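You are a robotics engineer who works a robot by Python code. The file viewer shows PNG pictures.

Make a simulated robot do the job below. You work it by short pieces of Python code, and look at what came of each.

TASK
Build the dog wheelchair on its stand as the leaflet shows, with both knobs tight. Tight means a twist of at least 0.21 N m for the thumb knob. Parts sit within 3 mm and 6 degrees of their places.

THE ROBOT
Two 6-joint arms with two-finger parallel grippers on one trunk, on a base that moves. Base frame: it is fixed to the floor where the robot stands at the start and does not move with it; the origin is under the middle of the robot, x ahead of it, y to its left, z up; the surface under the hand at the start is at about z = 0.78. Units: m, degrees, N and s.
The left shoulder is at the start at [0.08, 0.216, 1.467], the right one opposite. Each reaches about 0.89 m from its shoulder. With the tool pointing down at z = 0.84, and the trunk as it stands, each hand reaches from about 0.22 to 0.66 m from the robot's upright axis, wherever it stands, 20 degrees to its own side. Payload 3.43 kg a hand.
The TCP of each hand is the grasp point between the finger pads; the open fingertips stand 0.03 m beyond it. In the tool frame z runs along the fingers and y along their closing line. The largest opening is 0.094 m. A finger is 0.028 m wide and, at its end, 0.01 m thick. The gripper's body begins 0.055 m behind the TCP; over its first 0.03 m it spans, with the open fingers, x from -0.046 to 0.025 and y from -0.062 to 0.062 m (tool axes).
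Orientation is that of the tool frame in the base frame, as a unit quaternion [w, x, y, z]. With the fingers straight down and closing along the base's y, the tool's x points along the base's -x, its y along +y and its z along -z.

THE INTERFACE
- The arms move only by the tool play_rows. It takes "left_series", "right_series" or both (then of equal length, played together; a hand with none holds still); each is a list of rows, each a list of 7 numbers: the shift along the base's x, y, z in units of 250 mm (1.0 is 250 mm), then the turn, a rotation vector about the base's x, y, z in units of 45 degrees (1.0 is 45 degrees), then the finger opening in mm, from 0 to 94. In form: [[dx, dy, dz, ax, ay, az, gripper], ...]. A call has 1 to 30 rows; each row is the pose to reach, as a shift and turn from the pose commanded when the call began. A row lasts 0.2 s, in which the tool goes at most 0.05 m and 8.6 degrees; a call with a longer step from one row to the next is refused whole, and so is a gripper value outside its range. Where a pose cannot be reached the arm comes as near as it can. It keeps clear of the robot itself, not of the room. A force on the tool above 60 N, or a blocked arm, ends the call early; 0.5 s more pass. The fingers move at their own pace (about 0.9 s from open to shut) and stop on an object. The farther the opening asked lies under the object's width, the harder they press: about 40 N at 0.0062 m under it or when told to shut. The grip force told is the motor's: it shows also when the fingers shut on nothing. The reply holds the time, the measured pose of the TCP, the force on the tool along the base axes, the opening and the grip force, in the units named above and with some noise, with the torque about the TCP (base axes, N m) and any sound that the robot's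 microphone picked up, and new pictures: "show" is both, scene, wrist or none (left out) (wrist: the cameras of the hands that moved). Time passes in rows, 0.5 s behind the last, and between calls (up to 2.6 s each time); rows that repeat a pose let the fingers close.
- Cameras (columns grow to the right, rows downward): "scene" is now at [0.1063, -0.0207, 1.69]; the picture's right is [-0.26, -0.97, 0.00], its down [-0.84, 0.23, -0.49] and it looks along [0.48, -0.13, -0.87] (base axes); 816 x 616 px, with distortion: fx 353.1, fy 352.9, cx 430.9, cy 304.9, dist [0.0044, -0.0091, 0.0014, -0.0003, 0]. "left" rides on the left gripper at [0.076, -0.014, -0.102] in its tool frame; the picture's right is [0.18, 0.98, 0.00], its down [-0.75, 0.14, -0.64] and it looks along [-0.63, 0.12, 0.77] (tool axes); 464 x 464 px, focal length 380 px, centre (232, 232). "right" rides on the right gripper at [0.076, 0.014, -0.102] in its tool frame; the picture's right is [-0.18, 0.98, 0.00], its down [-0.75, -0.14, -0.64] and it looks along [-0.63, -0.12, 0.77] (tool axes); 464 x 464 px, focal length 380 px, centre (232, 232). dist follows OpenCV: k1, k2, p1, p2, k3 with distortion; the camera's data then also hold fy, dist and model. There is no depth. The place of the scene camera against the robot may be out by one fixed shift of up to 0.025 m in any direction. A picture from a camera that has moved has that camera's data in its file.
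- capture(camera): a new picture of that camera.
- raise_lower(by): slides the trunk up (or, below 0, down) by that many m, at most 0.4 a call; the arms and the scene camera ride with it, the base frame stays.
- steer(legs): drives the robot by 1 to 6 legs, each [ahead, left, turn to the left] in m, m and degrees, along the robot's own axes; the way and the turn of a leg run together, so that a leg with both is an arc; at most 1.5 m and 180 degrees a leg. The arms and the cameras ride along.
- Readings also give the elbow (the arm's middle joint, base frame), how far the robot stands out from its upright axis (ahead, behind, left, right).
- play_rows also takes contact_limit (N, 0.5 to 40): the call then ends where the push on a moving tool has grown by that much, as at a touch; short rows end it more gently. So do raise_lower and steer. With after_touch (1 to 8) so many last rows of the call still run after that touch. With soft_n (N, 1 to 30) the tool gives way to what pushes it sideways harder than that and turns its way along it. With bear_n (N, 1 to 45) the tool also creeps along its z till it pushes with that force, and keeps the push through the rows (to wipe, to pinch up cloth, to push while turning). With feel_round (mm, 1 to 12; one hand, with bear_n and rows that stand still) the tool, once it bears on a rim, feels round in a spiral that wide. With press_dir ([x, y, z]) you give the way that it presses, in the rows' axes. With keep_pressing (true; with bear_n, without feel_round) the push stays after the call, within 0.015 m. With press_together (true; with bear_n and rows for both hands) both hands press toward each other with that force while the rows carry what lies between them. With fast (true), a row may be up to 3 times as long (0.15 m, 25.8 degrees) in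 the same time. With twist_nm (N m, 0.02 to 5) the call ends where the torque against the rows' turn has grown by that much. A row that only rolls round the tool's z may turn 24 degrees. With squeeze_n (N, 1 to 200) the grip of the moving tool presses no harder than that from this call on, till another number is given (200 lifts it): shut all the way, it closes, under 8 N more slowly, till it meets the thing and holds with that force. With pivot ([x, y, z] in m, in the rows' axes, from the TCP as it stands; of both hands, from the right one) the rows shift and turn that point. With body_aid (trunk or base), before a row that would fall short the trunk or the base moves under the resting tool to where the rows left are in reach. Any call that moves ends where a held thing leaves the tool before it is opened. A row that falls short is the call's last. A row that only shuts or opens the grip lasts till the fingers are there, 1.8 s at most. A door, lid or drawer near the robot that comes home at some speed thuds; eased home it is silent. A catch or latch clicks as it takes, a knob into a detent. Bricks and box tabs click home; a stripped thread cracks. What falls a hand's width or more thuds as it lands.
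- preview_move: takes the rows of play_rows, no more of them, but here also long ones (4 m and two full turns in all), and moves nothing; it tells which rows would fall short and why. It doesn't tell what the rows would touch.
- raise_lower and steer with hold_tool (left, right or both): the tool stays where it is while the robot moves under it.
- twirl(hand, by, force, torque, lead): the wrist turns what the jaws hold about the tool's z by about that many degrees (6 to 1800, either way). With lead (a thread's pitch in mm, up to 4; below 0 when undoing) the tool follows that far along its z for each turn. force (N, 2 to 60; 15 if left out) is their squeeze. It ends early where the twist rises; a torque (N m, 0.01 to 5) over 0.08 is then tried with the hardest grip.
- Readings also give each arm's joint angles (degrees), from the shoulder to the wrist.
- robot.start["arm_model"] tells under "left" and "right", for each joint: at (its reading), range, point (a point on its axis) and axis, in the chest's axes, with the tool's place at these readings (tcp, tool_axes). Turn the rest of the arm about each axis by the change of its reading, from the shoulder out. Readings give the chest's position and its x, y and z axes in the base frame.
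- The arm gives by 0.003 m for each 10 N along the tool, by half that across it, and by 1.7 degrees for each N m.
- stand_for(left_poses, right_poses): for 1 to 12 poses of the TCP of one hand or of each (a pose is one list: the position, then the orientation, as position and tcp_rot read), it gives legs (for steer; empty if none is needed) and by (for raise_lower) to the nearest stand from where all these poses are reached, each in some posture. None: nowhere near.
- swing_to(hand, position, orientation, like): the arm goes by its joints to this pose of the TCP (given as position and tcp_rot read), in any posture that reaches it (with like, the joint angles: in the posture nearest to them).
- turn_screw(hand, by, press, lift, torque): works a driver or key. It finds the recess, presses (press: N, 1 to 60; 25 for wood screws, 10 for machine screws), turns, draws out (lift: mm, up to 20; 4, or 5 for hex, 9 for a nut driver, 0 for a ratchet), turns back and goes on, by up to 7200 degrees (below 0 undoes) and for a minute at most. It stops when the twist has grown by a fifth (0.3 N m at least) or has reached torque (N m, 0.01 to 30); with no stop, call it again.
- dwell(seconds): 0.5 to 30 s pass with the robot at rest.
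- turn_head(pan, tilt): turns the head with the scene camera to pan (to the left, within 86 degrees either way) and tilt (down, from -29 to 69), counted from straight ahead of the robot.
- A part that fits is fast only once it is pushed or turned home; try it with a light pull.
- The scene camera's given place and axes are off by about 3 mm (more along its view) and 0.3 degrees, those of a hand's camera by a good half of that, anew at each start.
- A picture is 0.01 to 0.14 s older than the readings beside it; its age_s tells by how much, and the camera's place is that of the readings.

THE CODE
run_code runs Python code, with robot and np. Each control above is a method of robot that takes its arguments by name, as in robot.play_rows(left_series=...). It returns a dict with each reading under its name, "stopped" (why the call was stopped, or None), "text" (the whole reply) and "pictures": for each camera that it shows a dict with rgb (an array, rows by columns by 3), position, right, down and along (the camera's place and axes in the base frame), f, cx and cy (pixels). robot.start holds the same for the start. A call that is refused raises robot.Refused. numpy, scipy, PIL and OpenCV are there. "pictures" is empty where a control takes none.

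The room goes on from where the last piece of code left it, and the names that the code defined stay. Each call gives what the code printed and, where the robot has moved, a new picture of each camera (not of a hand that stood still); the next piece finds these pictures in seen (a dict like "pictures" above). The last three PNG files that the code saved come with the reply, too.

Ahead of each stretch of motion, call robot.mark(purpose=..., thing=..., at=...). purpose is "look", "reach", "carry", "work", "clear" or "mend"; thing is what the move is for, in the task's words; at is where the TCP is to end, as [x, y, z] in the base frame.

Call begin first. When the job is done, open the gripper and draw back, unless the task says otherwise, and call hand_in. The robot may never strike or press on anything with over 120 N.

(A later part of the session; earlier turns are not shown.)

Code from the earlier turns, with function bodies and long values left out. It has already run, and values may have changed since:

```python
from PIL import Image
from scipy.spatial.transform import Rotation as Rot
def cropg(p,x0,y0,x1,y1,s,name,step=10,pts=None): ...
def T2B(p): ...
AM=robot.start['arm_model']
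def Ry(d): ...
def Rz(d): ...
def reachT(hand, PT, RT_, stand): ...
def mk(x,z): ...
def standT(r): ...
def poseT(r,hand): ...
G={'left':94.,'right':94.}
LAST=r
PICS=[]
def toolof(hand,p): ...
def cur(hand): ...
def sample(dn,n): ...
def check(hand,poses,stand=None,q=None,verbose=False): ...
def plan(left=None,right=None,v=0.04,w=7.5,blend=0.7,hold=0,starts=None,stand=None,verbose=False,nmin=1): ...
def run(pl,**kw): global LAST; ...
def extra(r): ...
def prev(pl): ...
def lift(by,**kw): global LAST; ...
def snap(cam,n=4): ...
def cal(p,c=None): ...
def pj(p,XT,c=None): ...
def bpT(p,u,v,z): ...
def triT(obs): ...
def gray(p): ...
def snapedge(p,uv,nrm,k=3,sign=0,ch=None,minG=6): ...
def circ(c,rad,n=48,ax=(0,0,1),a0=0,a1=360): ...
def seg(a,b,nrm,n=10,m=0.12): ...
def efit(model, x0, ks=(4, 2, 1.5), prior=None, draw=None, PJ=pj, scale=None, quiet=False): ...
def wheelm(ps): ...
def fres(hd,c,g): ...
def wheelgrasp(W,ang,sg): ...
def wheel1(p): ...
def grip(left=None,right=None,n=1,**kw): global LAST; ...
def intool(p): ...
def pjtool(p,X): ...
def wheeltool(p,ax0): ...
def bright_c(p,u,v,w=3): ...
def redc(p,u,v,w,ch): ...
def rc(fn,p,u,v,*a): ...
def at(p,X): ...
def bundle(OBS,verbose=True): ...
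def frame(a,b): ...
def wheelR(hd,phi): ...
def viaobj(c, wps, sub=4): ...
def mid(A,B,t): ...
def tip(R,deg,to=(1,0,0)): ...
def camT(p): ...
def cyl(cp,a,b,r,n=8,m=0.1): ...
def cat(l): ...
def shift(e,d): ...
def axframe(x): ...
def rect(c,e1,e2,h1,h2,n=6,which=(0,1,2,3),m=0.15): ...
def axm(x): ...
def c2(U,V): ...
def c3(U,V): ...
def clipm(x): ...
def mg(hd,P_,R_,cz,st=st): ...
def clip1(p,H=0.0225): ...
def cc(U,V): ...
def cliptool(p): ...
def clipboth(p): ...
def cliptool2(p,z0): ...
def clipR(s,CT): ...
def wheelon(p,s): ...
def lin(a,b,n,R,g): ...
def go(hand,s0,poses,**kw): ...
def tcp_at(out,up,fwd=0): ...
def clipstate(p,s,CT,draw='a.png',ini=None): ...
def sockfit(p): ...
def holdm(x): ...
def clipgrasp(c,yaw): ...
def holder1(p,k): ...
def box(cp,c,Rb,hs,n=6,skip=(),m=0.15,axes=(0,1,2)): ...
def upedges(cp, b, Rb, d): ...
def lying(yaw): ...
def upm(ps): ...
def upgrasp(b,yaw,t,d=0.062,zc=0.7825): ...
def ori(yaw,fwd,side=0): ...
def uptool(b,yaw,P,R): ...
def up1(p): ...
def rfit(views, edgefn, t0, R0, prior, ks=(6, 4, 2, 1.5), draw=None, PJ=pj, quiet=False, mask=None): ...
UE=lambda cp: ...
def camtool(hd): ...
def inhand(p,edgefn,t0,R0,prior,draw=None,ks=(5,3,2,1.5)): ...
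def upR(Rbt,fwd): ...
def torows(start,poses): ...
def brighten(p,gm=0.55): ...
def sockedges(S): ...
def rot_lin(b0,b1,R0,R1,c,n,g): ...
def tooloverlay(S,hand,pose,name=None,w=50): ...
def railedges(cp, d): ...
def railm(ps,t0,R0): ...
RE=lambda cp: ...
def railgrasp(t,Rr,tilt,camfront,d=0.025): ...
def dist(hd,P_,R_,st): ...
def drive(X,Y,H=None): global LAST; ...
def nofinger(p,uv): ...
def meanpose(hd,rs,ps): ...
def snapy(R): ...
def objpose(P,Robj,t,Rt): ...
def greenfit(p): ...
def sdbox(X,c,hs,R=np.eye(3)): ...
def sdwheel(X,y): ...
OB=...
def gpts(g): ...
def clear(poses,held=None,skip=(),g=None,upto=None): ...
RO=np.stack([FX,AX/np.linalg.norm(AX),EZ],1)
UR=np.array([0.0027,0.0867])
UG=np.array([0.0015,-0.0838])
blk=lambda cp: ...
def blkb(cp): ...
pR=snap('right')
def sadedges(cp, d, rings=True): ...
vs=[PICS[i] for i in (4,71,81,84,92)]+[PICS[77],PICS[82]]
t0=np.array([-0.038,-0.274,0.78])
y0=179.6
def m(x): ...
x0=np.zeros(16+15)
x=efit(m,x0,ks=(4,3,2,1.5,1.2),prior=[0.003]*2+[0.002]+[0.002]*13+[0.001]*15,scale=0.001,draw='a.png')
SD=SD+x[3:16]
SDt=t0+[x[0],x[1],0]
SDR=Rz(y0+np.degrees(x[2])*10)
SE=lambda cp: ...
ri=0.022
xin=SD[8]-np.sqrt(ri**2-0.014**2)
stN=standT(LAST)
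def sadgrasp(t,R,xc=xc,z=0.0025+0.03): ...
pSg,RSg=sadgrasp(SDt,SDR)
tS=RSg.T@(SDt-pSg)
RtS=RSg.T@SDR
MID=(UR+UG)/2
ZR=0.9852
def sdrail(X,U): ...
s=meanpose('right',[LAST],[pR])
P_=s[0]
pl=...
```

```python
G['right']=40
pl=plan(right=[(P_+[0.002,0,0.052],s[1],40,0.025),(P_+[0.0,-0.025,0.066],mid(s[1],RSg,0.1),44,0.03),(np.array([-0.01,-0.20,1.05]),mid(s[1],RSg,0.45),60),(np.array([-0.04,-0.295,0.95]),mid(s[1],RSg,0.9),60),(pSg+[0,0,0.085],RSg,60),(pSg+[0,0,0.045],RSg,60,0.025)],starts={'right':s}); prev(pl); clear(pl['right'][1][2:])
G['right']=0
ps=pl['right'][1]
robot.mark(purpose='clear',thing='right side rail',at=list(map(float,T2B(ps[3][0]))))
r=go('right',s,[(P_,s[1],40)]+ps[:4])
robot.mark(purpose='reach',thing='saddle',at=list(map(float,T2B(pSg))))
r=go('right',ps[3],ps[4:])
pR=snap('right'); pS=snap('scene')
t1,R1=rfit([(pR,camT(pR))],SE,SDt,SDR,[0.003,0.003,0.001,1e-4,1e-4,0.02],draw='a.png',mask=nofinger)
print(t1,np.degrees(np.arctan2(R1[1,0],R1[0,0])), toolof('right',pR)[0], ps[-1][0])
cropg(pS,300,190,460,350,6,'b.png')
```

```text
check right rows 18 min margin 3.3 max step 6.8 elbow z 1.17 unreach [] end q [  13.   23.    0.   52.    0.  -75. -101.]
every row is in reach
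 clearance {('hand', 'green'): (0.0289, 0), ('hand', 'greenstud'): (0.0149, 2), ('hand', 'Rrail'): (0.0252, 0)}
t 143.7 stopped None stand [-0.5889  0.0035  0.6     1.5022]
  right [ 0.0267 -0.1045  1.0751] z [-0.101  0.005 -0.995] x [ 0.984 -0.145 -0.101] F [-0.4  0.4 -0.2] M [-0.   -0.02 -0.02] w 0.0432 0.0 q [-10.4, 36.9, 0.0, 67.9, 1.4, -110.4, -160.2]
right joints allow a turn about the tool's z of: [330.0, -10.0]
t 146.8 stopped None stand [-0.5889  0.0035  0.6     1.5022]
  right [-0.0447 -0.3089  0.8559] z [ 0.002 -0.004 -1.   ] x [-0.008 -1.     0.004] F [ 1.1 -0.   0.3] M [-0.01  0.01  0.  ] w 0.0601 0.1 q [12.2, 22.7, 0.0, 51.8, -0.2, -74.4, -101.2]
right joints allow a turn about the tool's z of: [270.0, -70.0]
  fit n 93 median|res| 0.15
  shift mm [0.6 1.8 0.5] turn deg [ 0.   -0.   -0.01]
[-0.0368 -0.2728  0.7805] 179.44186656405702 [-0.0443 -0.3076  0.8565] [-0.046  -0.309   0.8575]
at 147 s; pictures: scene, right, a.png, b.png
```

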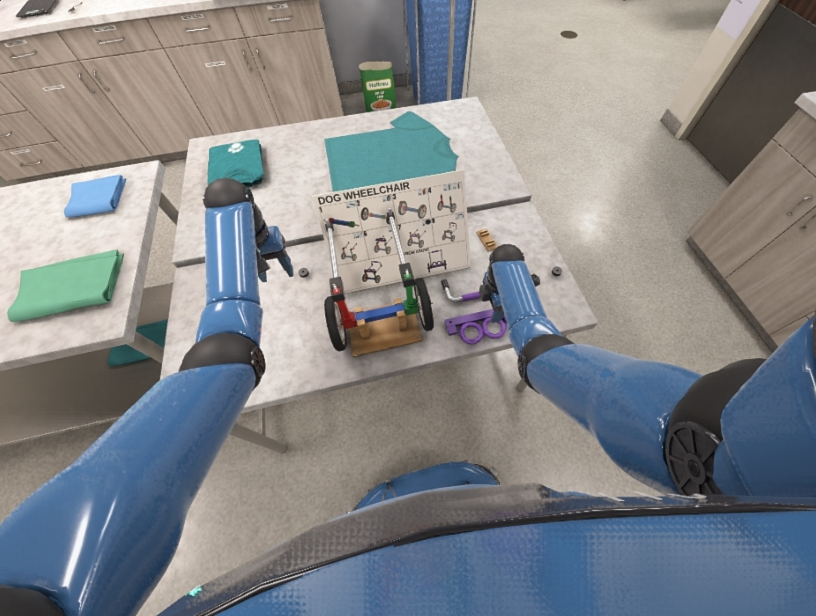

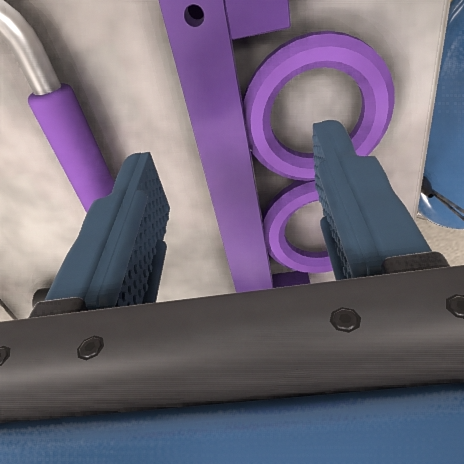

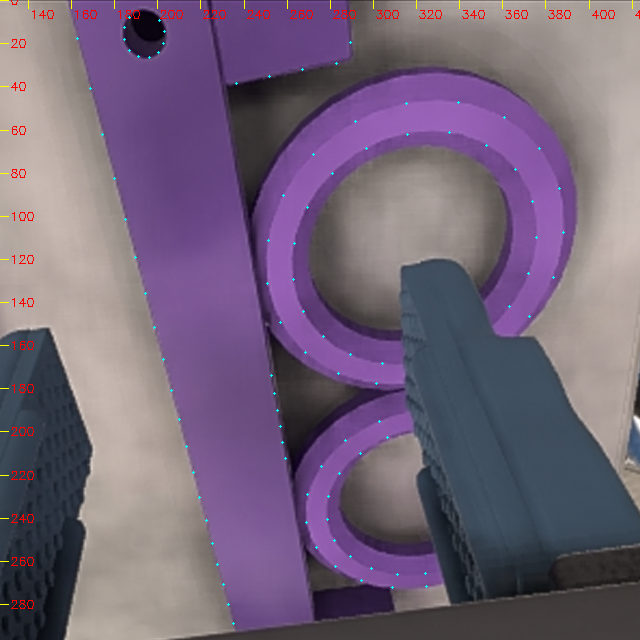

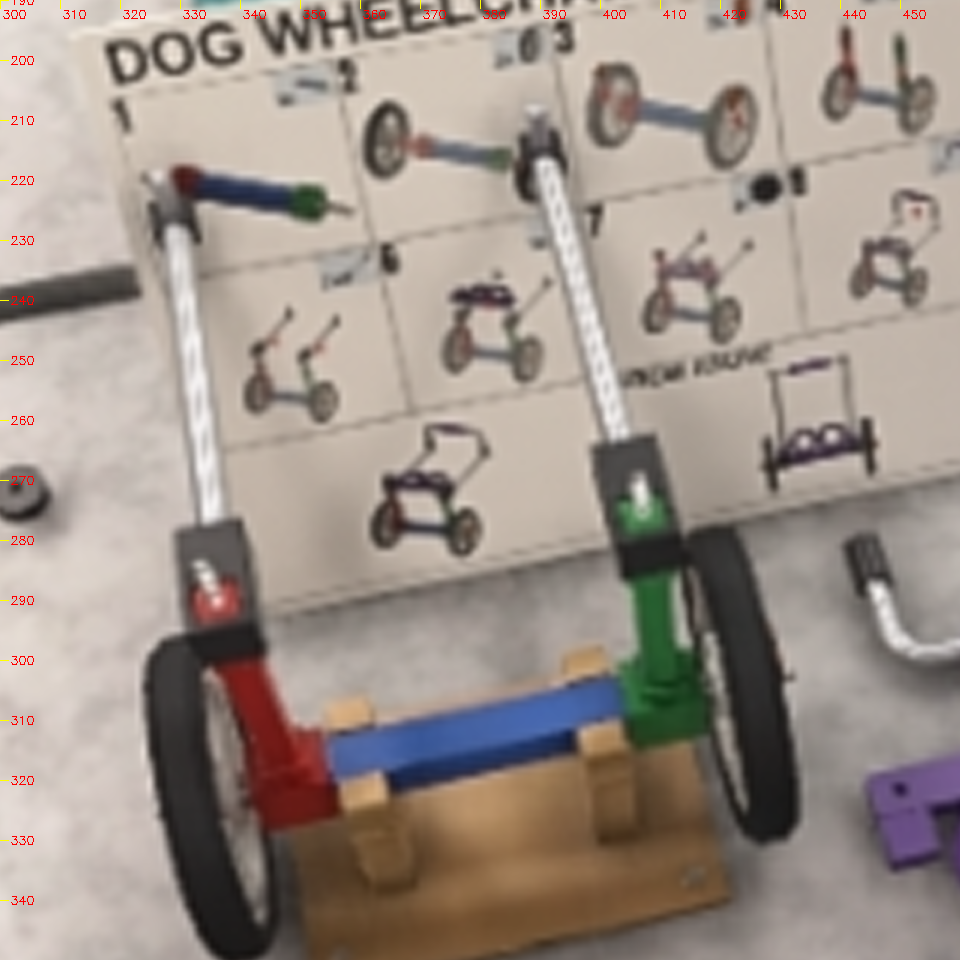

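```python
P0,R0=toolof('right',pR)
pg,Rg=sadgrasp(t1,R1); print(pg,P0)
ps=[(P0+(pg-P0)*t,mid(R0,Rg,min(1,2*t)),60) for t in (0.25,0.5,0.7,0.85,0.95,1.0)]
robot.mark(purpose='reach',thing='saddle',at=list(map(float,T2B(pg))))
r=go('right',(P0,R0),ps,contact_limit=6)
if not r['stopped']:
    r=grip(right=0)
pR=snap('right')
Pt,Rt_=toolof('right',pR)
tS0=Rt_.T@(t1-Pt); print(tS0,tS)
tS2,RtS2=inhand(pR,SE,tS,RtS,[0.002,0.003,0.002,0.02,0.02,0.02],draw='a.png'); print(tS2,RtS2.round(4))
```

```text
[-0.0454 -0.3073  0.813 ] [-0.0443 -0.3076  0.8565]
t 149.2 stopped None stand [-0.5889  0.0035  0.6     1.5022]
  right [-0.0475 -0.3099  0.8118] z [ 0.002 -0.004 -1.   ] x [-0.006 -1.     0.004] F [ 0.1  0.1 -1.6] M [0.01 0.03 0.04] w 0.0601 0.1 q [12.4, 29.0, 0.0, 32.3, -0.2, -61.1, -101.3]
right joints allow a turn about the tool's z of: [270.0, -70.0]
t 150.2 stopped None stand [-0.5889  0.0035  0.6     1.5022]
  right [-0.0474 -0.3096  0.8118] z [ 0.    -0.003 -1.   ] x [-0.006 -1.     0.003] F [-0.7  0.3  0.7] M [0.02 0.06 0.04] w 0.0398 39.9 q [12.3, 29.1, 0.0, 32.2, -0.2, -61.2, -101.3]
right joints allow a turn about the tool's z of: [270.0, -70.0]
[-0.0371 -0.0104  0.0326] [-0.0346 -0.0082  0.0325]
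  fit n 62 median|res| 0.15
  shift mm [-1.   0.4 -0. ] turn deg [ 0.22 -0.19 -0.97]
[-0.0355 -0.0078  0.0325] [[ 0.0169  0.9999  0.0034]
 [ 0.9998 -0.0169  0.0039]
 [ 0.0039  0.0033 -1.    ]]
at 150 s; pictures: scene, right, a.png
```

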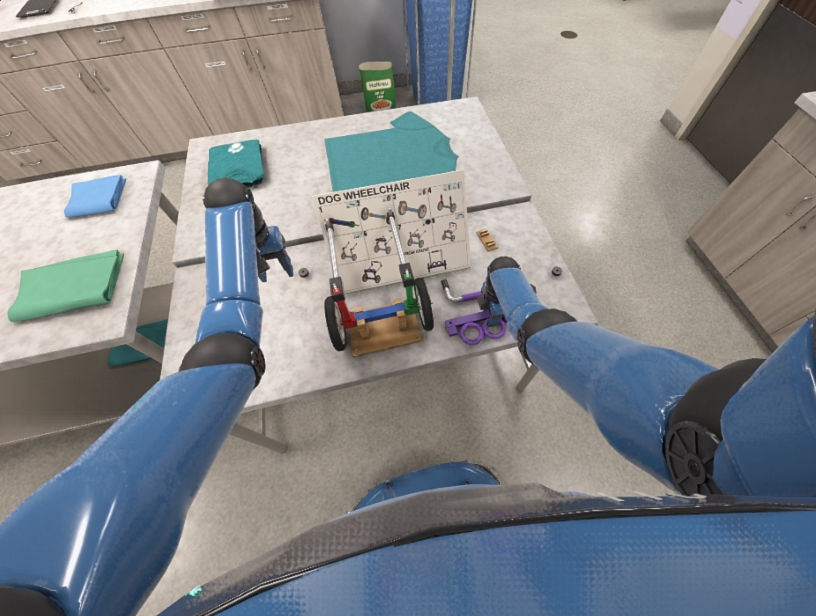

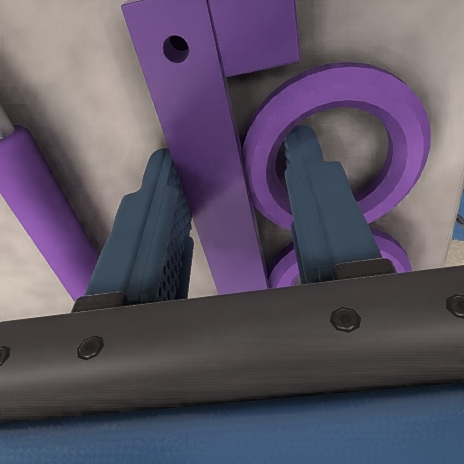

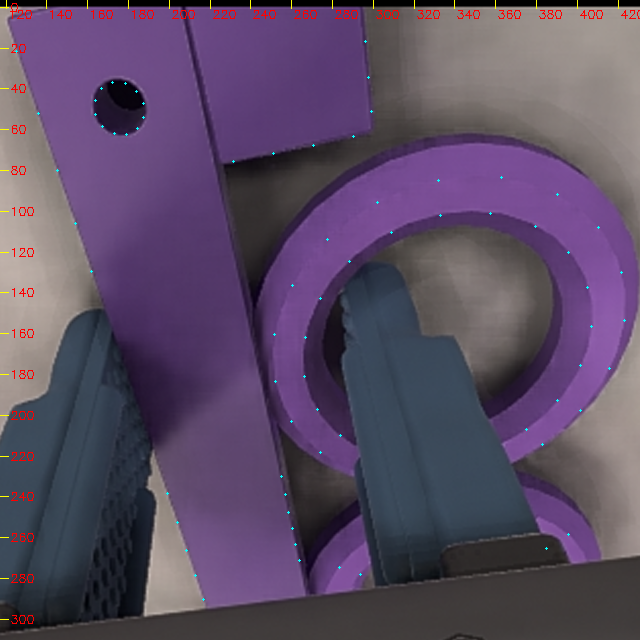

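```python
SP=np.array([[x,y,z] for x in (-0.012,0,0.012) for y in np.linspace(-0.099,0.099,41) for z in (0,0.0136)]+[[0.036,y,z] for y in (-0.099,-0.085,-0.075,0.075,0.085,0.099) for z in (0,0.0136)]+[[0.045+0.034*np.cos(a),s*0.0346+0.034*np.sin(a),0.003] for s in (1,-1) for a in np.radians(np.arange(0,360,20))])
s=meanpose('right',[LAST],[pR]); b0=s[0]+s[1]@tS2; print(b0)
Rput=RO@RtS2.T
yw=lambda a: Rz(-a)@s[1]
Pput=np.r_[MID,1.043]-Rput@tS2; print(Pput)
w=[(s[0]+[0,0,0.035],s[1],0,0.02),(s[0]+[0,-0.003,0.10],yw(20),0),(np.array([-0.045,-0.29,1.02]),yw(75),0),(np.array([-0.03,-0.17,1.09]),yw(130),0),(np.array([0.0,-0.03,1.095]),yw(172),0),(Pput+[0,-0.003,0.012],Rput,0,0.025),(Pput,Rput,0,0.01)]
pl=plan(right=w,starts={'right':s},w=8.2); prev(pl); clear(pl['right'][1][2:],SP@RtS2.T+tS2,g=40)
for a in pl['right'][1]: print(a[0],round(np.degrees(np.arctan2(-a[1][1,0],-a[1][0,0]))))
```

```text
[-0.0394 -0.2742  0.7799]
[0.0106 0.0367 1.0756]
 check right rows 29 min margin -1.3 max step 10.8 elbow z 1.17 unreach [] end q [ -25.   39.    0.   65.    0. -103.  117.]
right hand would fall short: row 18, 19, 20 (row 18: joint 5 at its end (1 is at the shoulder); short by 0.008 m and 3.0 degrees; another posture of the arm reaches the last pose; with body_aid the robot looks for a place from which the rows are in reach)
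 clearance {('held', 'greenstud'): (0.007, 26), ('hand', 'greenstud'): (0.0259, 18), ('held', 'redstud'): (0.007, 26)}
[-0.0474 -0.3097  0.8189] 90
[-0.0474 -0.3098  0.8372] 89
[-0.0474 -0.3103  0.8595] 85
[-0.0474 -0.3113  0.8843] 78
[-0.0473 -0.3115  0.9077] 70
[-0.0471 -0.3095  0.9262] 62
[-0.0468 -0.3064  0.9421] 54
[-0.0464 -0.3032  0.9576] 47
[-0.0461 -0.2999  0.9731] 39
[-0.0457 -0.2966  0.9885] 31
[-0.0453 -0.293   1.0039] 23
[-0.0445 -0.2863  1.018 ] 15
[-0.0429 -0.2728  1.0296] 7
[-0.0407 -0.256   1.0398] -1
[-0.0386 -0.2387  1.0499] -9
[-0.0364 -0.2214  1.06  ] -17
[-0.0343 -0.2041  1.0701] -25
[-0.032  -0.1866  1.0799] -33
[-0.0289 -0.1668  1.0875] -41
[-0.0241 -0.1427  1.0907] -48
[-0.0185 -0.1165  1.0919] -56
[-0.0129 -0.0902  1.0929] -64
[-0.0073 -0.0638  1.0938] -72
[-0.0019 -0.0378  1.0941] -79
[ 0.0027 -0.0131  1.0928] -85
[0.0066 0.0101 1.0901] -88
[0.0095 0.0279 1.0855] -90
[0.0105 0.0353 1.0785] -91
[0.0106 0.0367 1.0756] -91
at 150 s; pictures: scene
```

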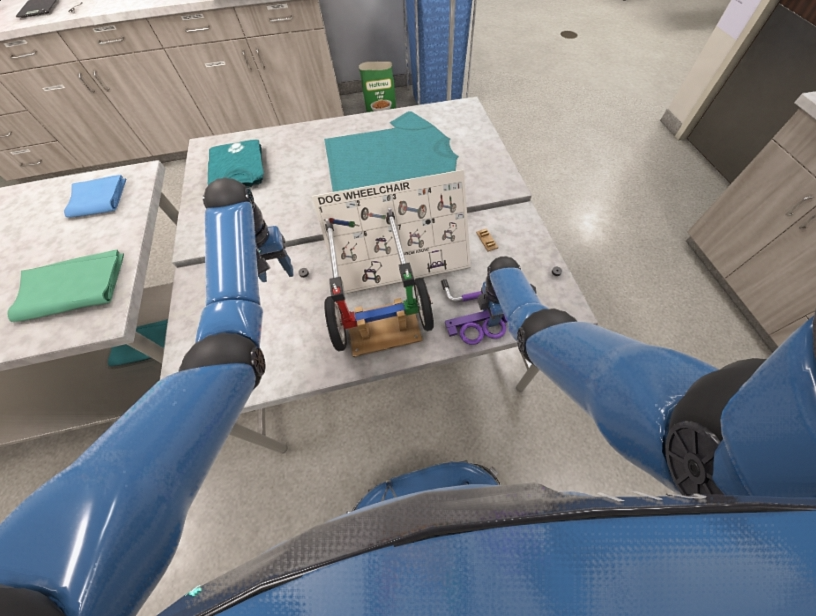

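```python
Pst=Pput+[0.020,0,0.003]
w=[(s[0]+[0,0,0.035],s[1],0,0.02),(s[0]+[0.008,-0.003,0.10],yw(20),0),(np.array([0.0,-0.29,1.02]),yw(75),0),(np.array([0.03,-0.17,1.088]),yw(130),0),(np.array([0.035,-0.03,1.09]),yw(172),0),(Pst+[0.002,-0.012,0.004],Rput,0,0.025),(Pst,Rput,0,0.015)]
pl=plan(right=w,starts={'right':s},w=8.2); prev(pl); clear(pl['right'][1][2:],SP@RtS2.T+tS2,g=40)
print(len(pl['right'][1]))
```

```text
check right rows 28 min margin 5.1 max step 10.7 elbow z 1.18 unreach [] end q [ -24.   42.    0.   58.    0. -101.  116.]
every row is in reach
 clearance {('held', 'greenstud'): (0.0114, 25), ('hand', 'greenstud'): (0.0232, 19), ('held', 'redstud'): (0.0115, 25)}
28
at 150 s; pictures: scene
```

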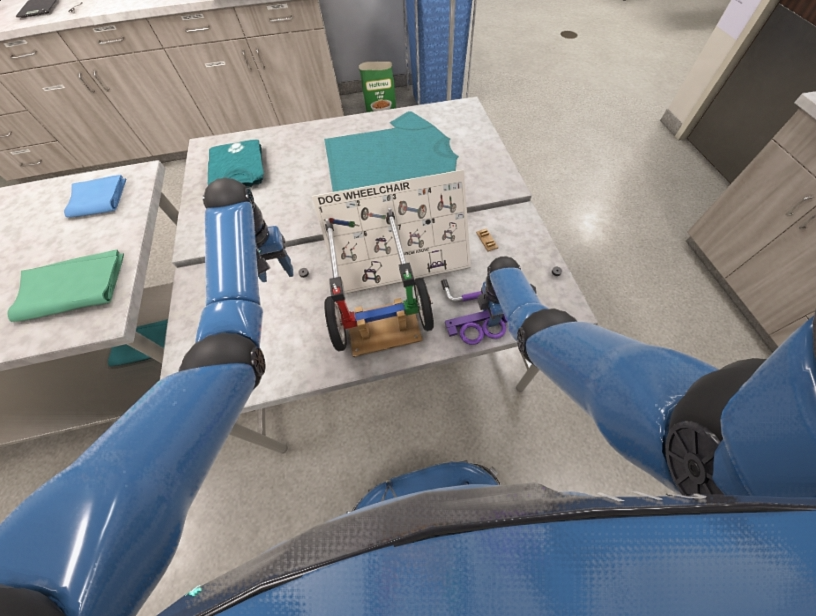

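```python
sL=cur('left')
pl=plan(right=w,left=[(sL[0]+[0,0.05,0],sL[1],50)],starts={'right':s,'left':sL},w=8.2); prev(pl)
robot.mark(purpose='carry',thing='saddle',at=list(map(float,T2B(Pput))))
r=run(pl)
pR=snap('right'); pS=snap('scene')
tS3,RtS3=inhand(pR,SE,tS2,RtS2,[0.002,0.003,0.002,0.02,0.02,0.02],draw='a.png'); print(tS3,RtS3.round(4))
cropg(pS,300,190,460,350,6,'b.png')
```

```text
check left rows 28 min margin 17.2 max step 0.6 elbow z 1.25 unreach [] end q [  3.  41.   0.  56.  -0. -98.  -4.]
 check right rows 28 min margin 5.1 max step 10.7 elbow z 1.18 unreach [] end q [ -24.   42.    0.   58.    0. -101.  116.]
every row is in reach
t 156.2 stopped None stand [-0.5889  0.0035  0.6     1.5022]
  left [0.0749 0.2618 1.0547] z [ 0.004  0.009 -1.   ] x [-1.    -0.004 -0.004] F [-0.5 -0.7 -0.5] M [-0.   -0.02 -0.02] w 0.0506 0.0 q [3.5, 40.9, 0.0, 57.1, -0.3, -97.7, -4.0]
  right [0.0304 0.0374 1.0792] z [ 0.002  0.003 -1.   ] x [0.026 1.    0.003] F [-0.6 -0.6 -0.2] M [0.02 0.02 0.01] w 0.0398 40.2 q [-24.5, 42.5, 0.0, 58.5, 0.1, -100.8, 116.6]
left joints allow a turn about the tool's z of: [160.0, -170.0] | right joints allow a turn about the tool's z of: [50.0, -280.0]
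  fit n 64 median|res| 0.12
  shift mm [-0.   0.1  0.1] turn deg [ 0.07  0.09 -0.01]
[-0.0356 -0.0077  0.0326] [[ 0.0172  0.9999  0.0019]
 [ 0.9998 -0.0172  0.005 ]
 [ 0.0051  0.0018 -1.    ]]
at 156 s; pictures: scene, right, left, a.png, b.png
```

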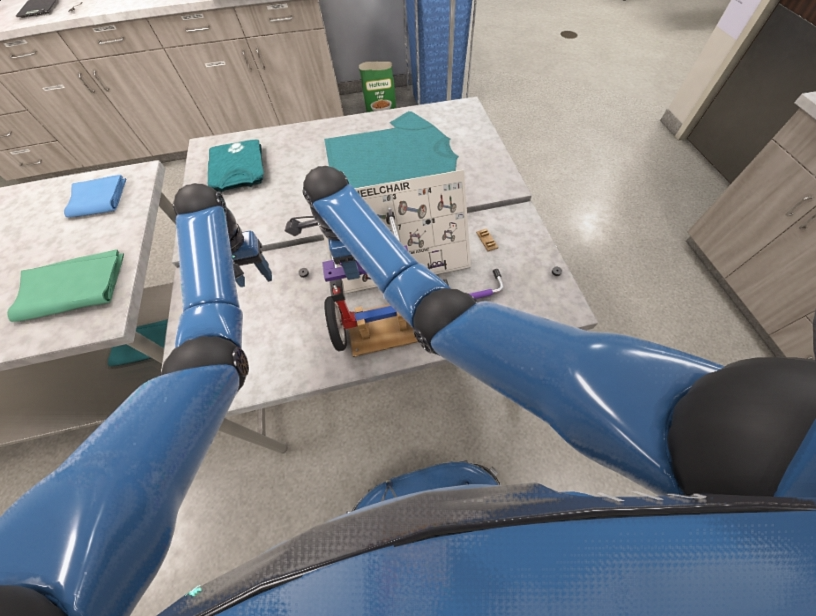

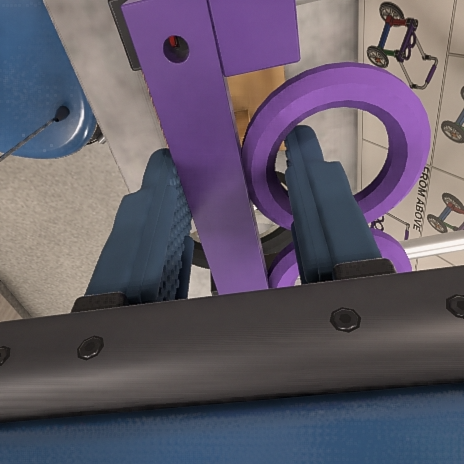

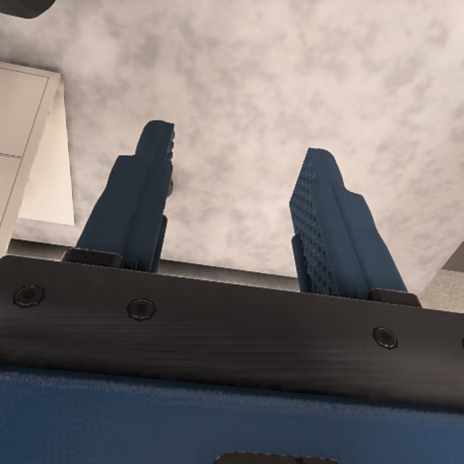

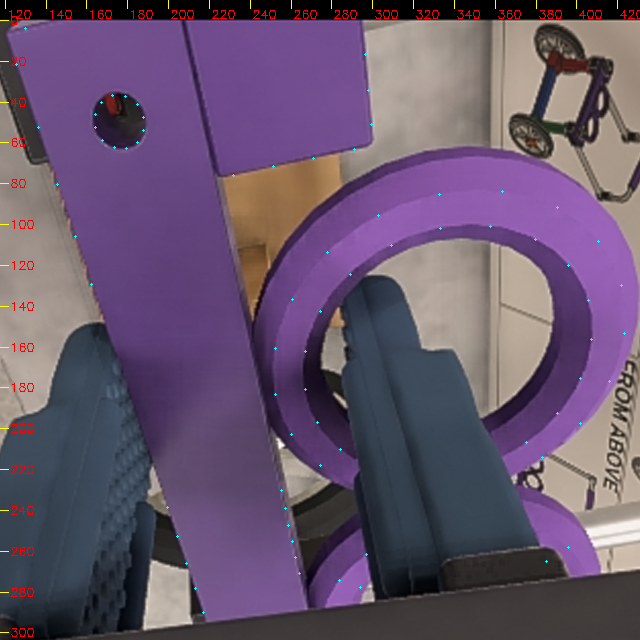

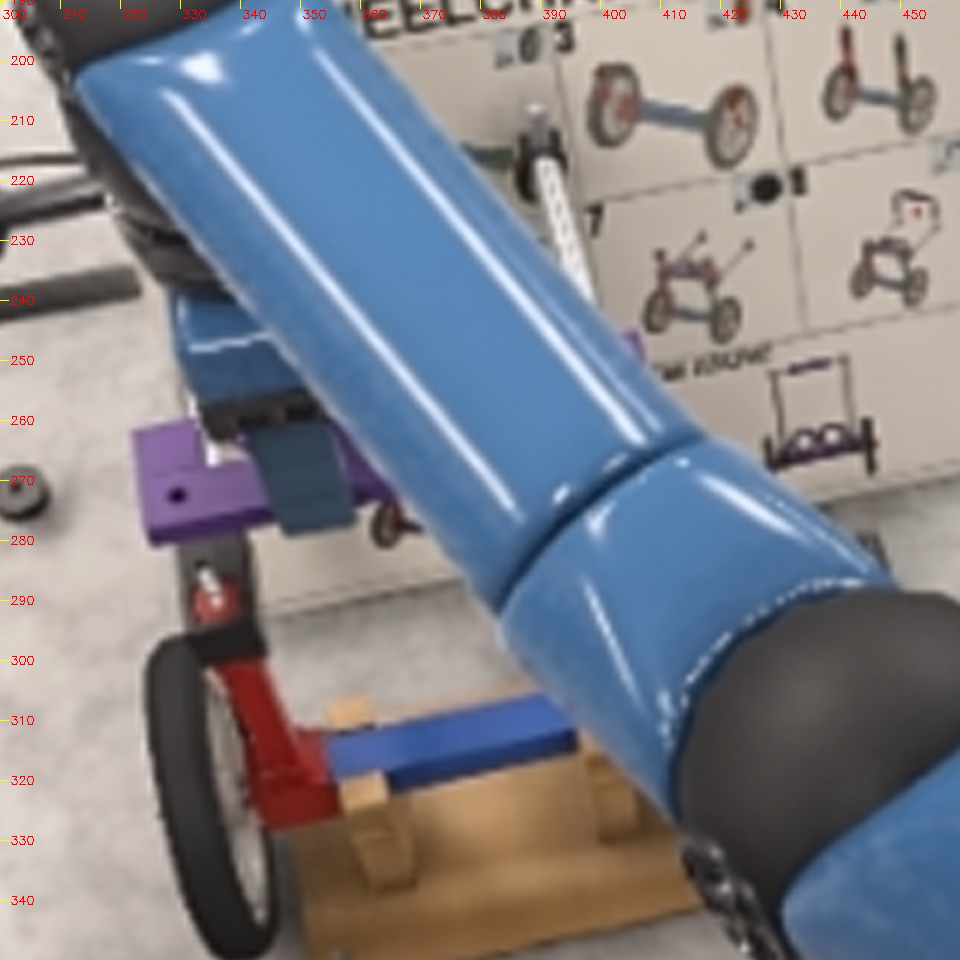

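```python
pR=snap('right',8)
s=meanpose('right',[LAST],[pR]); Pc,Rc_=toolof('right',pR)
for nm,(P_,R_) in (('read',poseT(LAST,'right')),('cam',(Pc,Rc_))):
    print(nm,[ (P_+R_@(tS3+RtS3@[0,y,0])).round(4) for y in (0.085,-0.085)],Rot.from_matrix(R_@RtS3@RO.T).as_rotvec(degrees=True).round(2))
pts=[]
for U in (UR,UG):
    for y in np.linspace(-0.0137,0.0137,6): pts.append(np.r_[U,ZR]+RO@[-0.0133,y,0.0252])
    pts.append(np.r_[U,ZR]+RO@[-0.005,-0.0137,0.0252]); pts.append(np.r_[U,ZR]+RO@[0.0087,0,0.0252]); pts.append(np.r_[U,1.0365])
uv=pj(pR,np.array(pts)); print(uv.round(1))
b=brighten(pR,0.6)
Image.fromarray(np.hstack([cropg(b,100,-10,200,90,8,None,pts=uv),cropg(b,170,210,270,310,8,None,pts=uv)])).save('a.png')
u=pj(pS,np.array([Pc+Rc_@(tS3+RtS3@[0,0.085,SD[2]]),np.r_[UR,1.0365],np.r_[UR,1.0104]])); print(u)
cropg(pS,318,258,358,302,20,'b.png',step=5,pts=u)
```

```text
read [array([0.0227, 0.0872, 1.0466]), array([ 0.0211, -0.0828,  1.0463])] [ 0.09  0.16 -0.12]
cam [array([0.0218, 0.0886, 1.0466]), array([ 0.0198, -0.0814,  1.0465])] [ 0.04  0.09 -0.24]
[[127.9  73.7]
 [123.1  60.7]
 [118.1  47.1]
 [112.8  32.9]
 [107.3  18. ]
 [101.6   2.5]
 [146.1  69.7]
 [166.5  27.9]
 [133.4  50. ]
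 [217.3 315.4]
 [215.5 310.6]
 [213.7 305.7]
 [211.9 300.7]
 [210.  295.5]
 [208.  290.2]
 [228.7 313.9]
 [244.  298.9]
 [231.6 332.6]]
[[329.1532 273.0366]
 [333.5614 285.5077]
 [336.2276 291.5574]]
at 156 s; pictures: a.png, b.png
```

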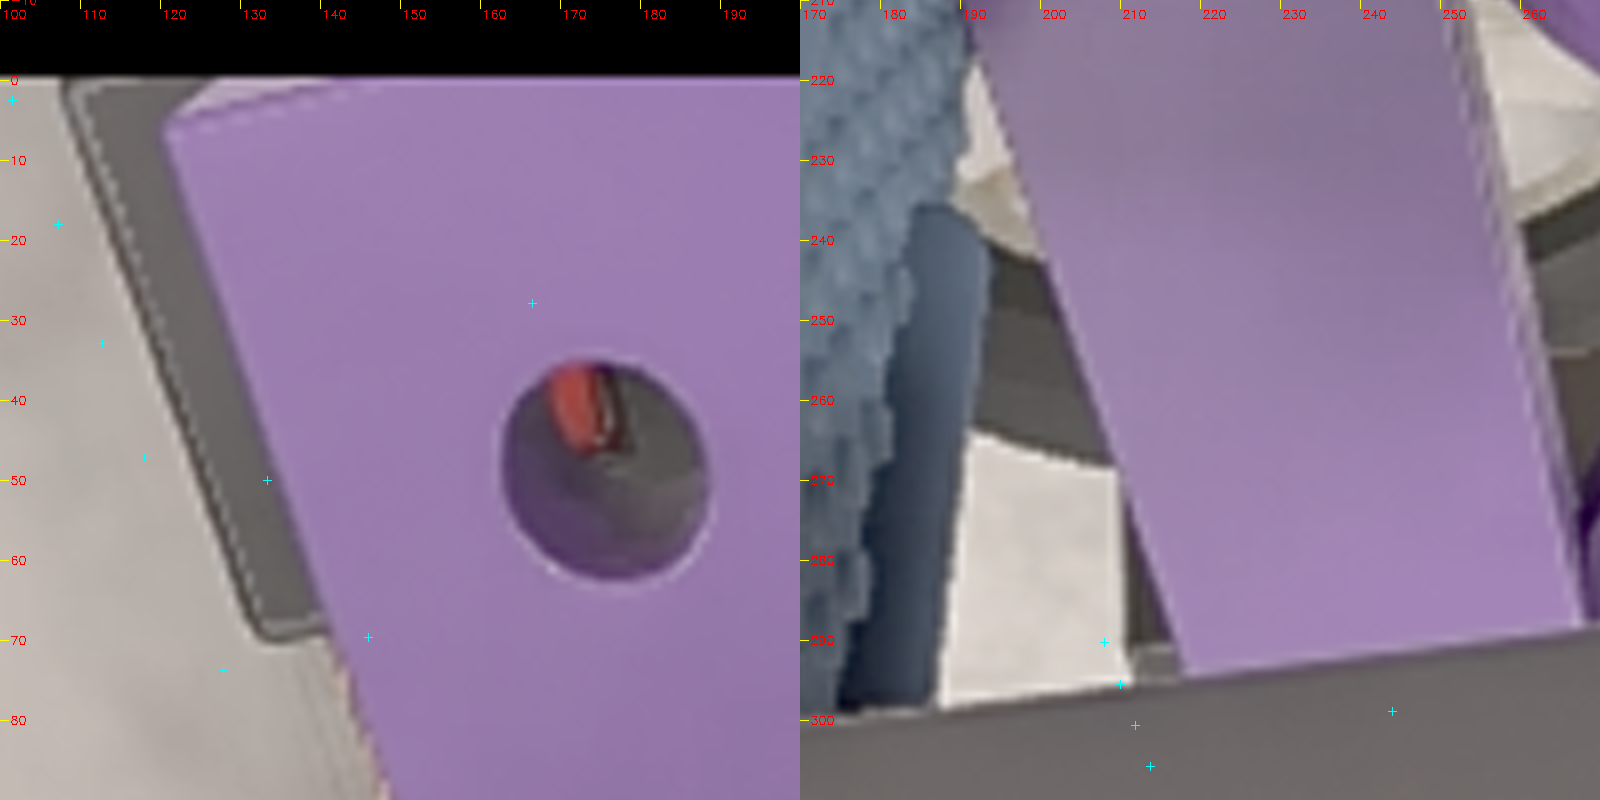

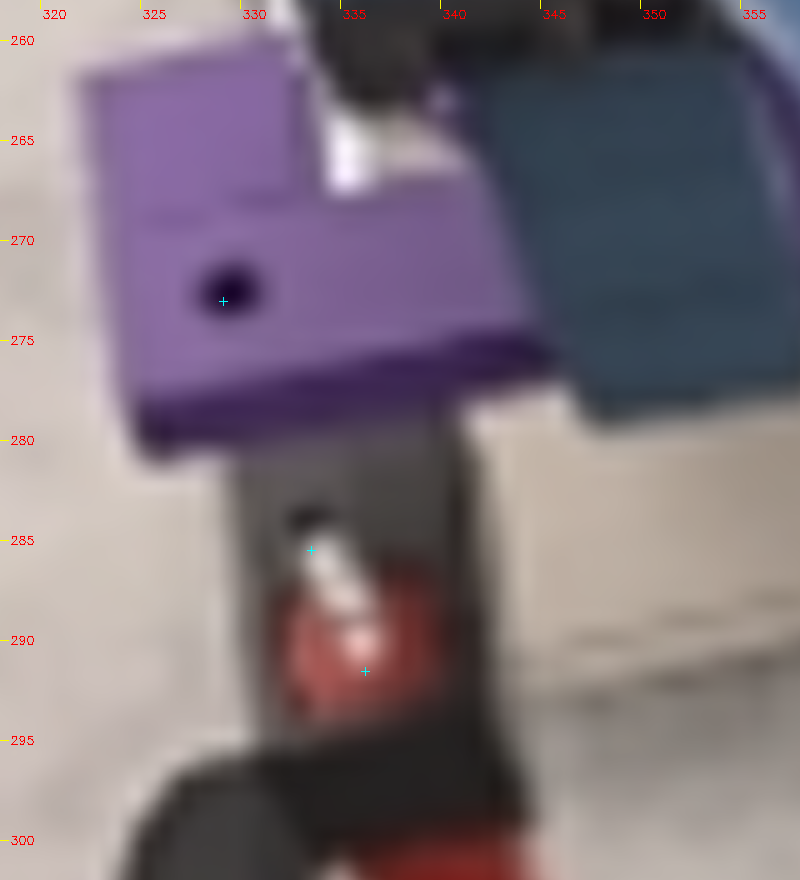

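```python
zt=ZR+0.0252
for nm,uv_ in (('red back',[(107.6,1.0),(131.2,67.5)]),('red inner side',[(136,70.3)]),('red outer side',[(123,1.0)]),('tenon front',[(175.2,41)]),('hole front',[(177.7,41)]),('green corner',[(210.7,290.4)])):
    print(nm,[bpT(pR,u,v,zt).round(4) for u,v in uv_])
I3=np.eye(3)
def m(x):
    t=np.r_[UR,ZR]+[x[0],x[1],x[2]]
    e=cat([seg([-0.0133,-0.0137,0.0252],[-0.0133,0.0137,0.0252],-I3[0],10),seg([-0.012,-0.0137,0.0252],[-0.0095,-0.0137,0.0252],-I3[1],3)])
    return [(pR,(e[0]@RO.T+t,e[1]@RO.T,e[2]@RO.T),1,None)]
x=efit(m,[0.002,0.0005,0],ks=(2,1.5),prior=[0.003,0.003,1e-5],scale=0.001); print(np.r_[UR,ZR]+x)
S147=[p for p in PICS if p['cam']=='scene' and abs(p.get('t',0)-146.8)<0.3][-1]
def asm(cp):
    L=[]
    for y in (0.0852,-0.0852):
        e=UE(cp-[0,y,-0.0112]); k=(e[0][:,2]>0.04)&((e[0][:,2]<0.125)|(e[0][:,2]>0.155)); L.append((e[0][k]+[0,y,-0.0112],e[1][k],e[2][k]))
        e=RE(cp-[0,y,0.1204]); L.append((e[0]+[0,y,0.1204],e[1],e[2]))
    return cat(L)
tA,RA=rfit([(S147,camT(S147))],asm,[*MID,0.8648],RO,[0.0005,0.002,0.0002,1e-4,0.02,0.01],ks=(2,1.5,1.5),draw='a.png'); print(tA)
for y in (0.0852,-0.0852): print(tA+RA@[0,y,0.1715])
```

```text
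red back [array([-0.008 ,  0.1005,  1.0104]), array([-0.0083,  0.0752,  1.0104])]
red inner side [array([-0.0067,  0.0737,  1.0104])]
red outer side [array([-0.0021,  0.0992,  1.0104])]
tenon front [array([0.0133, 0.0812, 1.0104])]
hole front [array([0.0144, 0.081 , 1.0104])]
green corner [array([-0.01  , -0.0706,  1.0104])]
  fit n 16 median|res| 0.05
[0.0049 0.0873 0.9852]
  fit n 351 median|res| 0.32
  shift mm [ 1.1 -0.1 -0.1] turn deg [0.   0.67 0.03]
[0.0032 0.0013 0.8647]
[0.0058 0.0865 1.0362]
[ 0.0046 -0.0839  1.0362]
at 156 s; pictures: a.png
```

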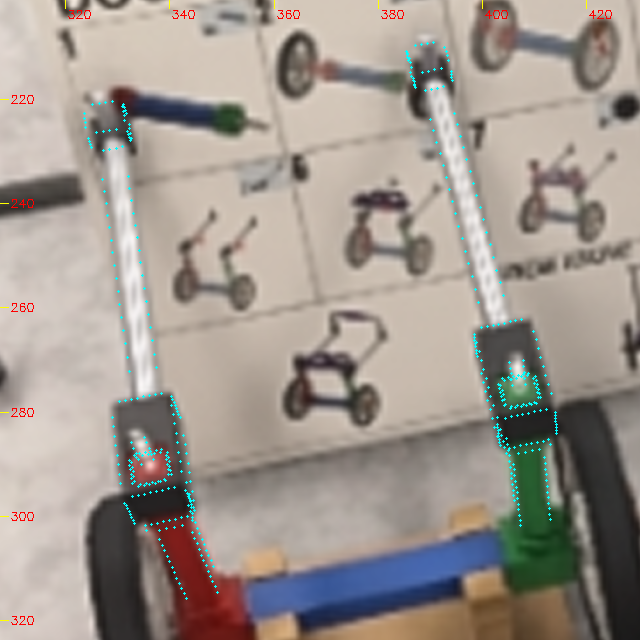

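```python
tS,RtS=tS3,RtS3
b0=Pc+Rc_@tS; Rs0=Rc_@RtS; print(b0)
Rs1=Ry(0.7)@Rz(np.degrees(np.arctan2(-0.0017,0.170))); Rt1=Rs1@RtS.T
bt=np.array([0.00485,0.0021])
ps=rot_lin(b0,np.r_[bt+[0.004,0.0003],1.0445],Rc_,Rt1,tS,3,0)+rot_lin(np.r_[bt+[0.004,0.0003],1.0445],np.r_[bt,1.042],Rt1,Rt1,tS,1,0)+rot_lin(np.r_[bt,1.042],np.r_[bt,1.032],Rt1,Rt1,tS,7,0)+rot_lin(np.r_[bt,1.032],np.r_[bt-[0.0003,0],1.007],Rt1,Rt1,tS,10,0)
robot.mark(purpose='carry',thing='saddle',at=list(map(float,T2B(ps[-1][0]))))
r=go('right',(Pc,Rc_),ps,contact_limit=5)
P_,R_=poseT(r,'right'); print('saddle',P_+R_@tS)
pR=snap('right'); cropg(brighten(pR,0.7),110,0,250,120,7,'a.png')
```

```text
[0.0208 0.0036 1.0465]
t 160.9 stopped stopped in row 21 (right hand): the force on the tool changed by as much as was asked; the commanded pose now lies on the row's line, as far along as the tool got stand [-0.5889  0.0035  0.6     1.5022]
  right [0.0156 0.036  1.0434] z [-0.008  0.006 -1.   ] x [0.026 1.    0.006] F [-0.6 -0.7  0. ] M [-0.05  0.05 -0.06] w 0.0398 40.5 q [-24.8, 39.4, 0.0, 58.2, 0.4, -97.9, 117.1]
right joints allow a turn about the tool's z of: [50.0, -290.0] | stopped in row 21 (right hand): the force on the tool changed by as much as was asked; the commanded pose now lies on the row's line, as far along as the tool got
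saddle [0.0067 0.0009 1.0107]
at 161 s; pictures: scene, right, a.png
```

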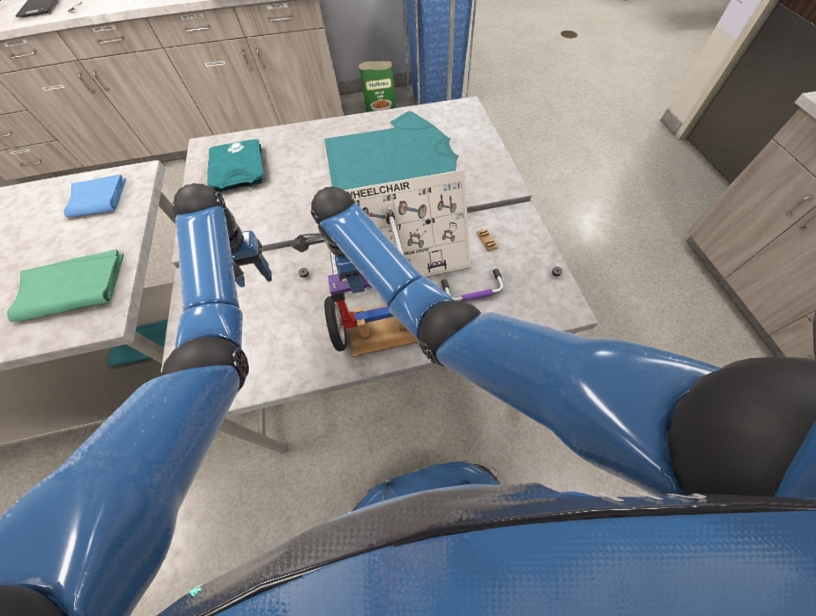

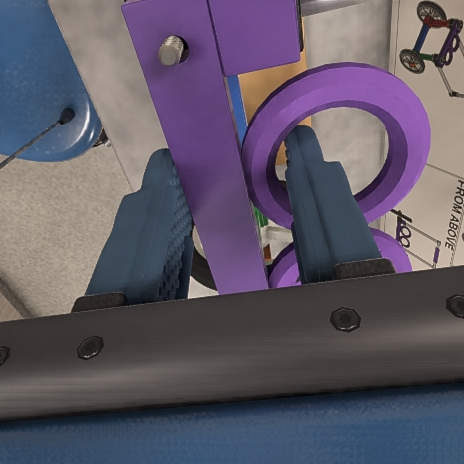

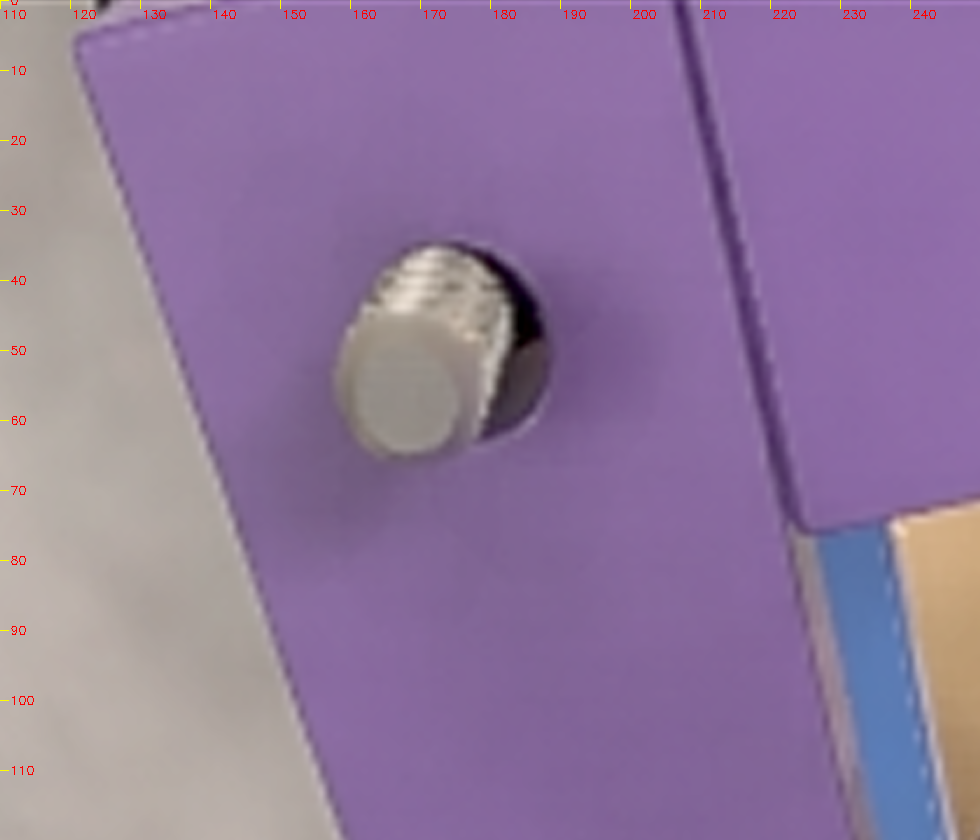

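```python
OB['saddle']=lambda X:sdbox(X,[0.038,0.0015,1.017],[0.046,0.099,0.007])
OB['redstud']=lambda X:sdbox(X,[0.0058,0.0865,1.022],[0.003,0.003,0.0145]); OB['greenstud']=lambda X:sdbox(X,[0.0046,-0.0839,1.022],[0.003,0.003,0.0145])
s=meanpose('right',[LAST],[pR]); P_=s[0]
stN=standT(LAST); stK=(-0.41,0.0035,0.6,1.35)
for y in (-90,-60,-45,-30,0):
    print(y,[reachT('right',np.array(P),ori(y,0),st_)[0] for P,st_ in (([-0.127,-0.568,1.052],stN),([0.052,-0.568,0.813],stK),([0.0046,-0.084,1.07],stN))])
```

```text
-90 [(np.float64(8.5), array([  44.,   29.,    0.,   78.,    0., -107.,   47.])), (np.float64(23.7), array([ 44.,  28.,   0.,  63.,  -0., -91.,  47.])), (np.float64(6.3), array([ -13.,   30.,    0.,   78.,    0., -109.,  104.]))]
-60 [(np.float64(8.5), array([  44.,   29.,    0.,   78.,    0., -107.,   17.])), (np.float64(23.7), array([ 44.,  28.,   0.,  63.,  -0., -91.,  17.])), (np.float64(6.3), array([ -13.,   30.,    0.,   78.,    0., -109.,   74.]))]
-45 [(np.float64(8.5), array([  44.,   29.,    0.,   78.,    0., -107.,    2.])), (np.float64(23.7), array([ 44.,  28.,   0.,  63.,  -0., -91.,   2.])), (np.float64(6.3), array([ -13.,   30.,    0.,   78.,    0., -109.,   59.]))]
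-30 [(np.float64(8.5), array([  44.,   29.,    0.,   78.,    0., -107.,  -13.])), (np.float64(23.7), array([ 44.,  28.,   0.,  63.,  -0., -91., -13.])), (np.float64(6.3), array([ -13.,   30.,    0.,   78.,    0., -109.,   44.]))]
0 [(np.float64(8.5), array([  44.,   29.,    0.,   78.,    0., -107.,  -43.])), (np.float64(23.7), array([ 44.,  28.,   0.,  63.,  -0., -91., -43.])), (np.float64(6.3), array([ -13.,   30.,    0.,   78.,    0., -109.,   14.]))]
at 161 s; pictures: none, as the robot has not moved
```

```python
RkR=ori(-60,0)
G['right']=58
pl=plan(right=[(P_+[0,0,0.035],s[1],58,0.02),(P_+[0.005,-0.04,0.046],s[1],58,0.035),(np.array([0.015,-0.14,1.085]),mid(s[1],RkR,0.25),54),(np.array([-0.03,-0.36,1.065]),mid(s[1],RkR,0.65),50),(np.array([-0.127,-0.568,1.052]),RkR,50)],starts={'right':s},v=0.045); prev(pl); clear(pl['right'][1][2:])
G['right']=0
ps=pl['right'][1]
for a in ps[:8]: print(a[0])
```

```text
check right rows 18 min margin 2.5 max step 7.5 elbow z 1.19 unreach [] end q [  44.   29.    0.   78.    0. -107.   17.]
every row is in reach
 clearance {('hand', 'saddle'): (0.0274, 0), ('hand', 'greenstud'): (0.0248, 3)}
[0.015  0.0358 1.0508]
[0.0154 0.0329 1.0678]
[0.017  0.0168 1.0817]
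[ 0.0186 -0.0164  1.0879]
[ 0.0179 -0.0581  1.0881]
[ 0.0161 -0.1017  1.0864]
[ 0.0123 -0.1452  1.084 ]
[ 0.005  -0.1882  1.0806]
at 161 s; pictures: scene
```

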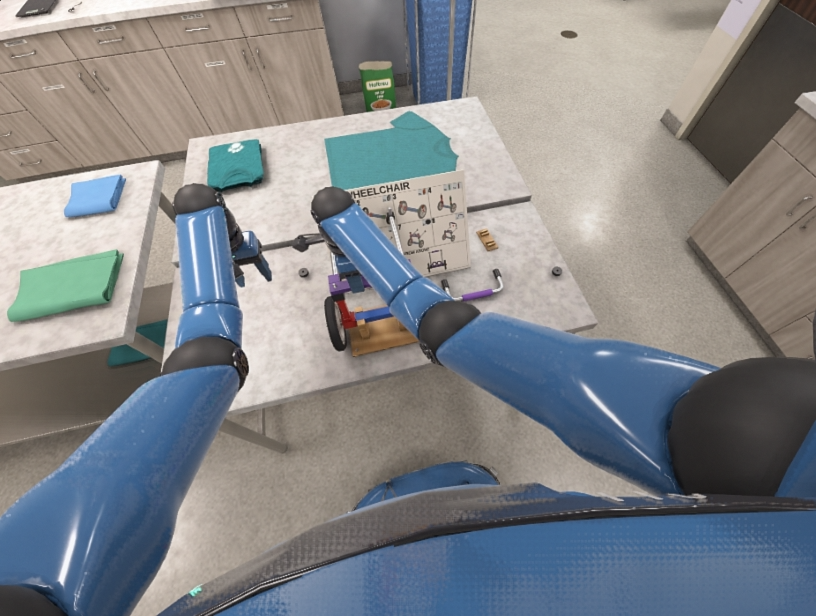

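```python
robot.mark(purpose='clear',thing='saddle',at=list(map(float,T2B(ps[-1][0]))))
r=go('right',s,[(P_,s[1],58)]+ps)
pS=snap('scene'); pR=snap('right')
cropg(pS,300,190,460,350,6,'a.png')
```

```text
t 165.6 stopped None stand [-0.5889  0.0035  0.6     1.5022]
  right [-0.1262 -0.5673  1.0523] z [ 0.001 -0.003 -1.   ] x [-0.499  0.867 -0.003] F [-0.3  0.3 -0.3] M [-0.    0.03  0.  ] w 0.0504 0.1 q [43.6, 28.4, 0.0, 78.7, 0.0, -107.0, 17.2]
right joints allow a turn about the tool's z of: [150.0, -190.0]
at 166 s; pictures: scene, right, a.png
```

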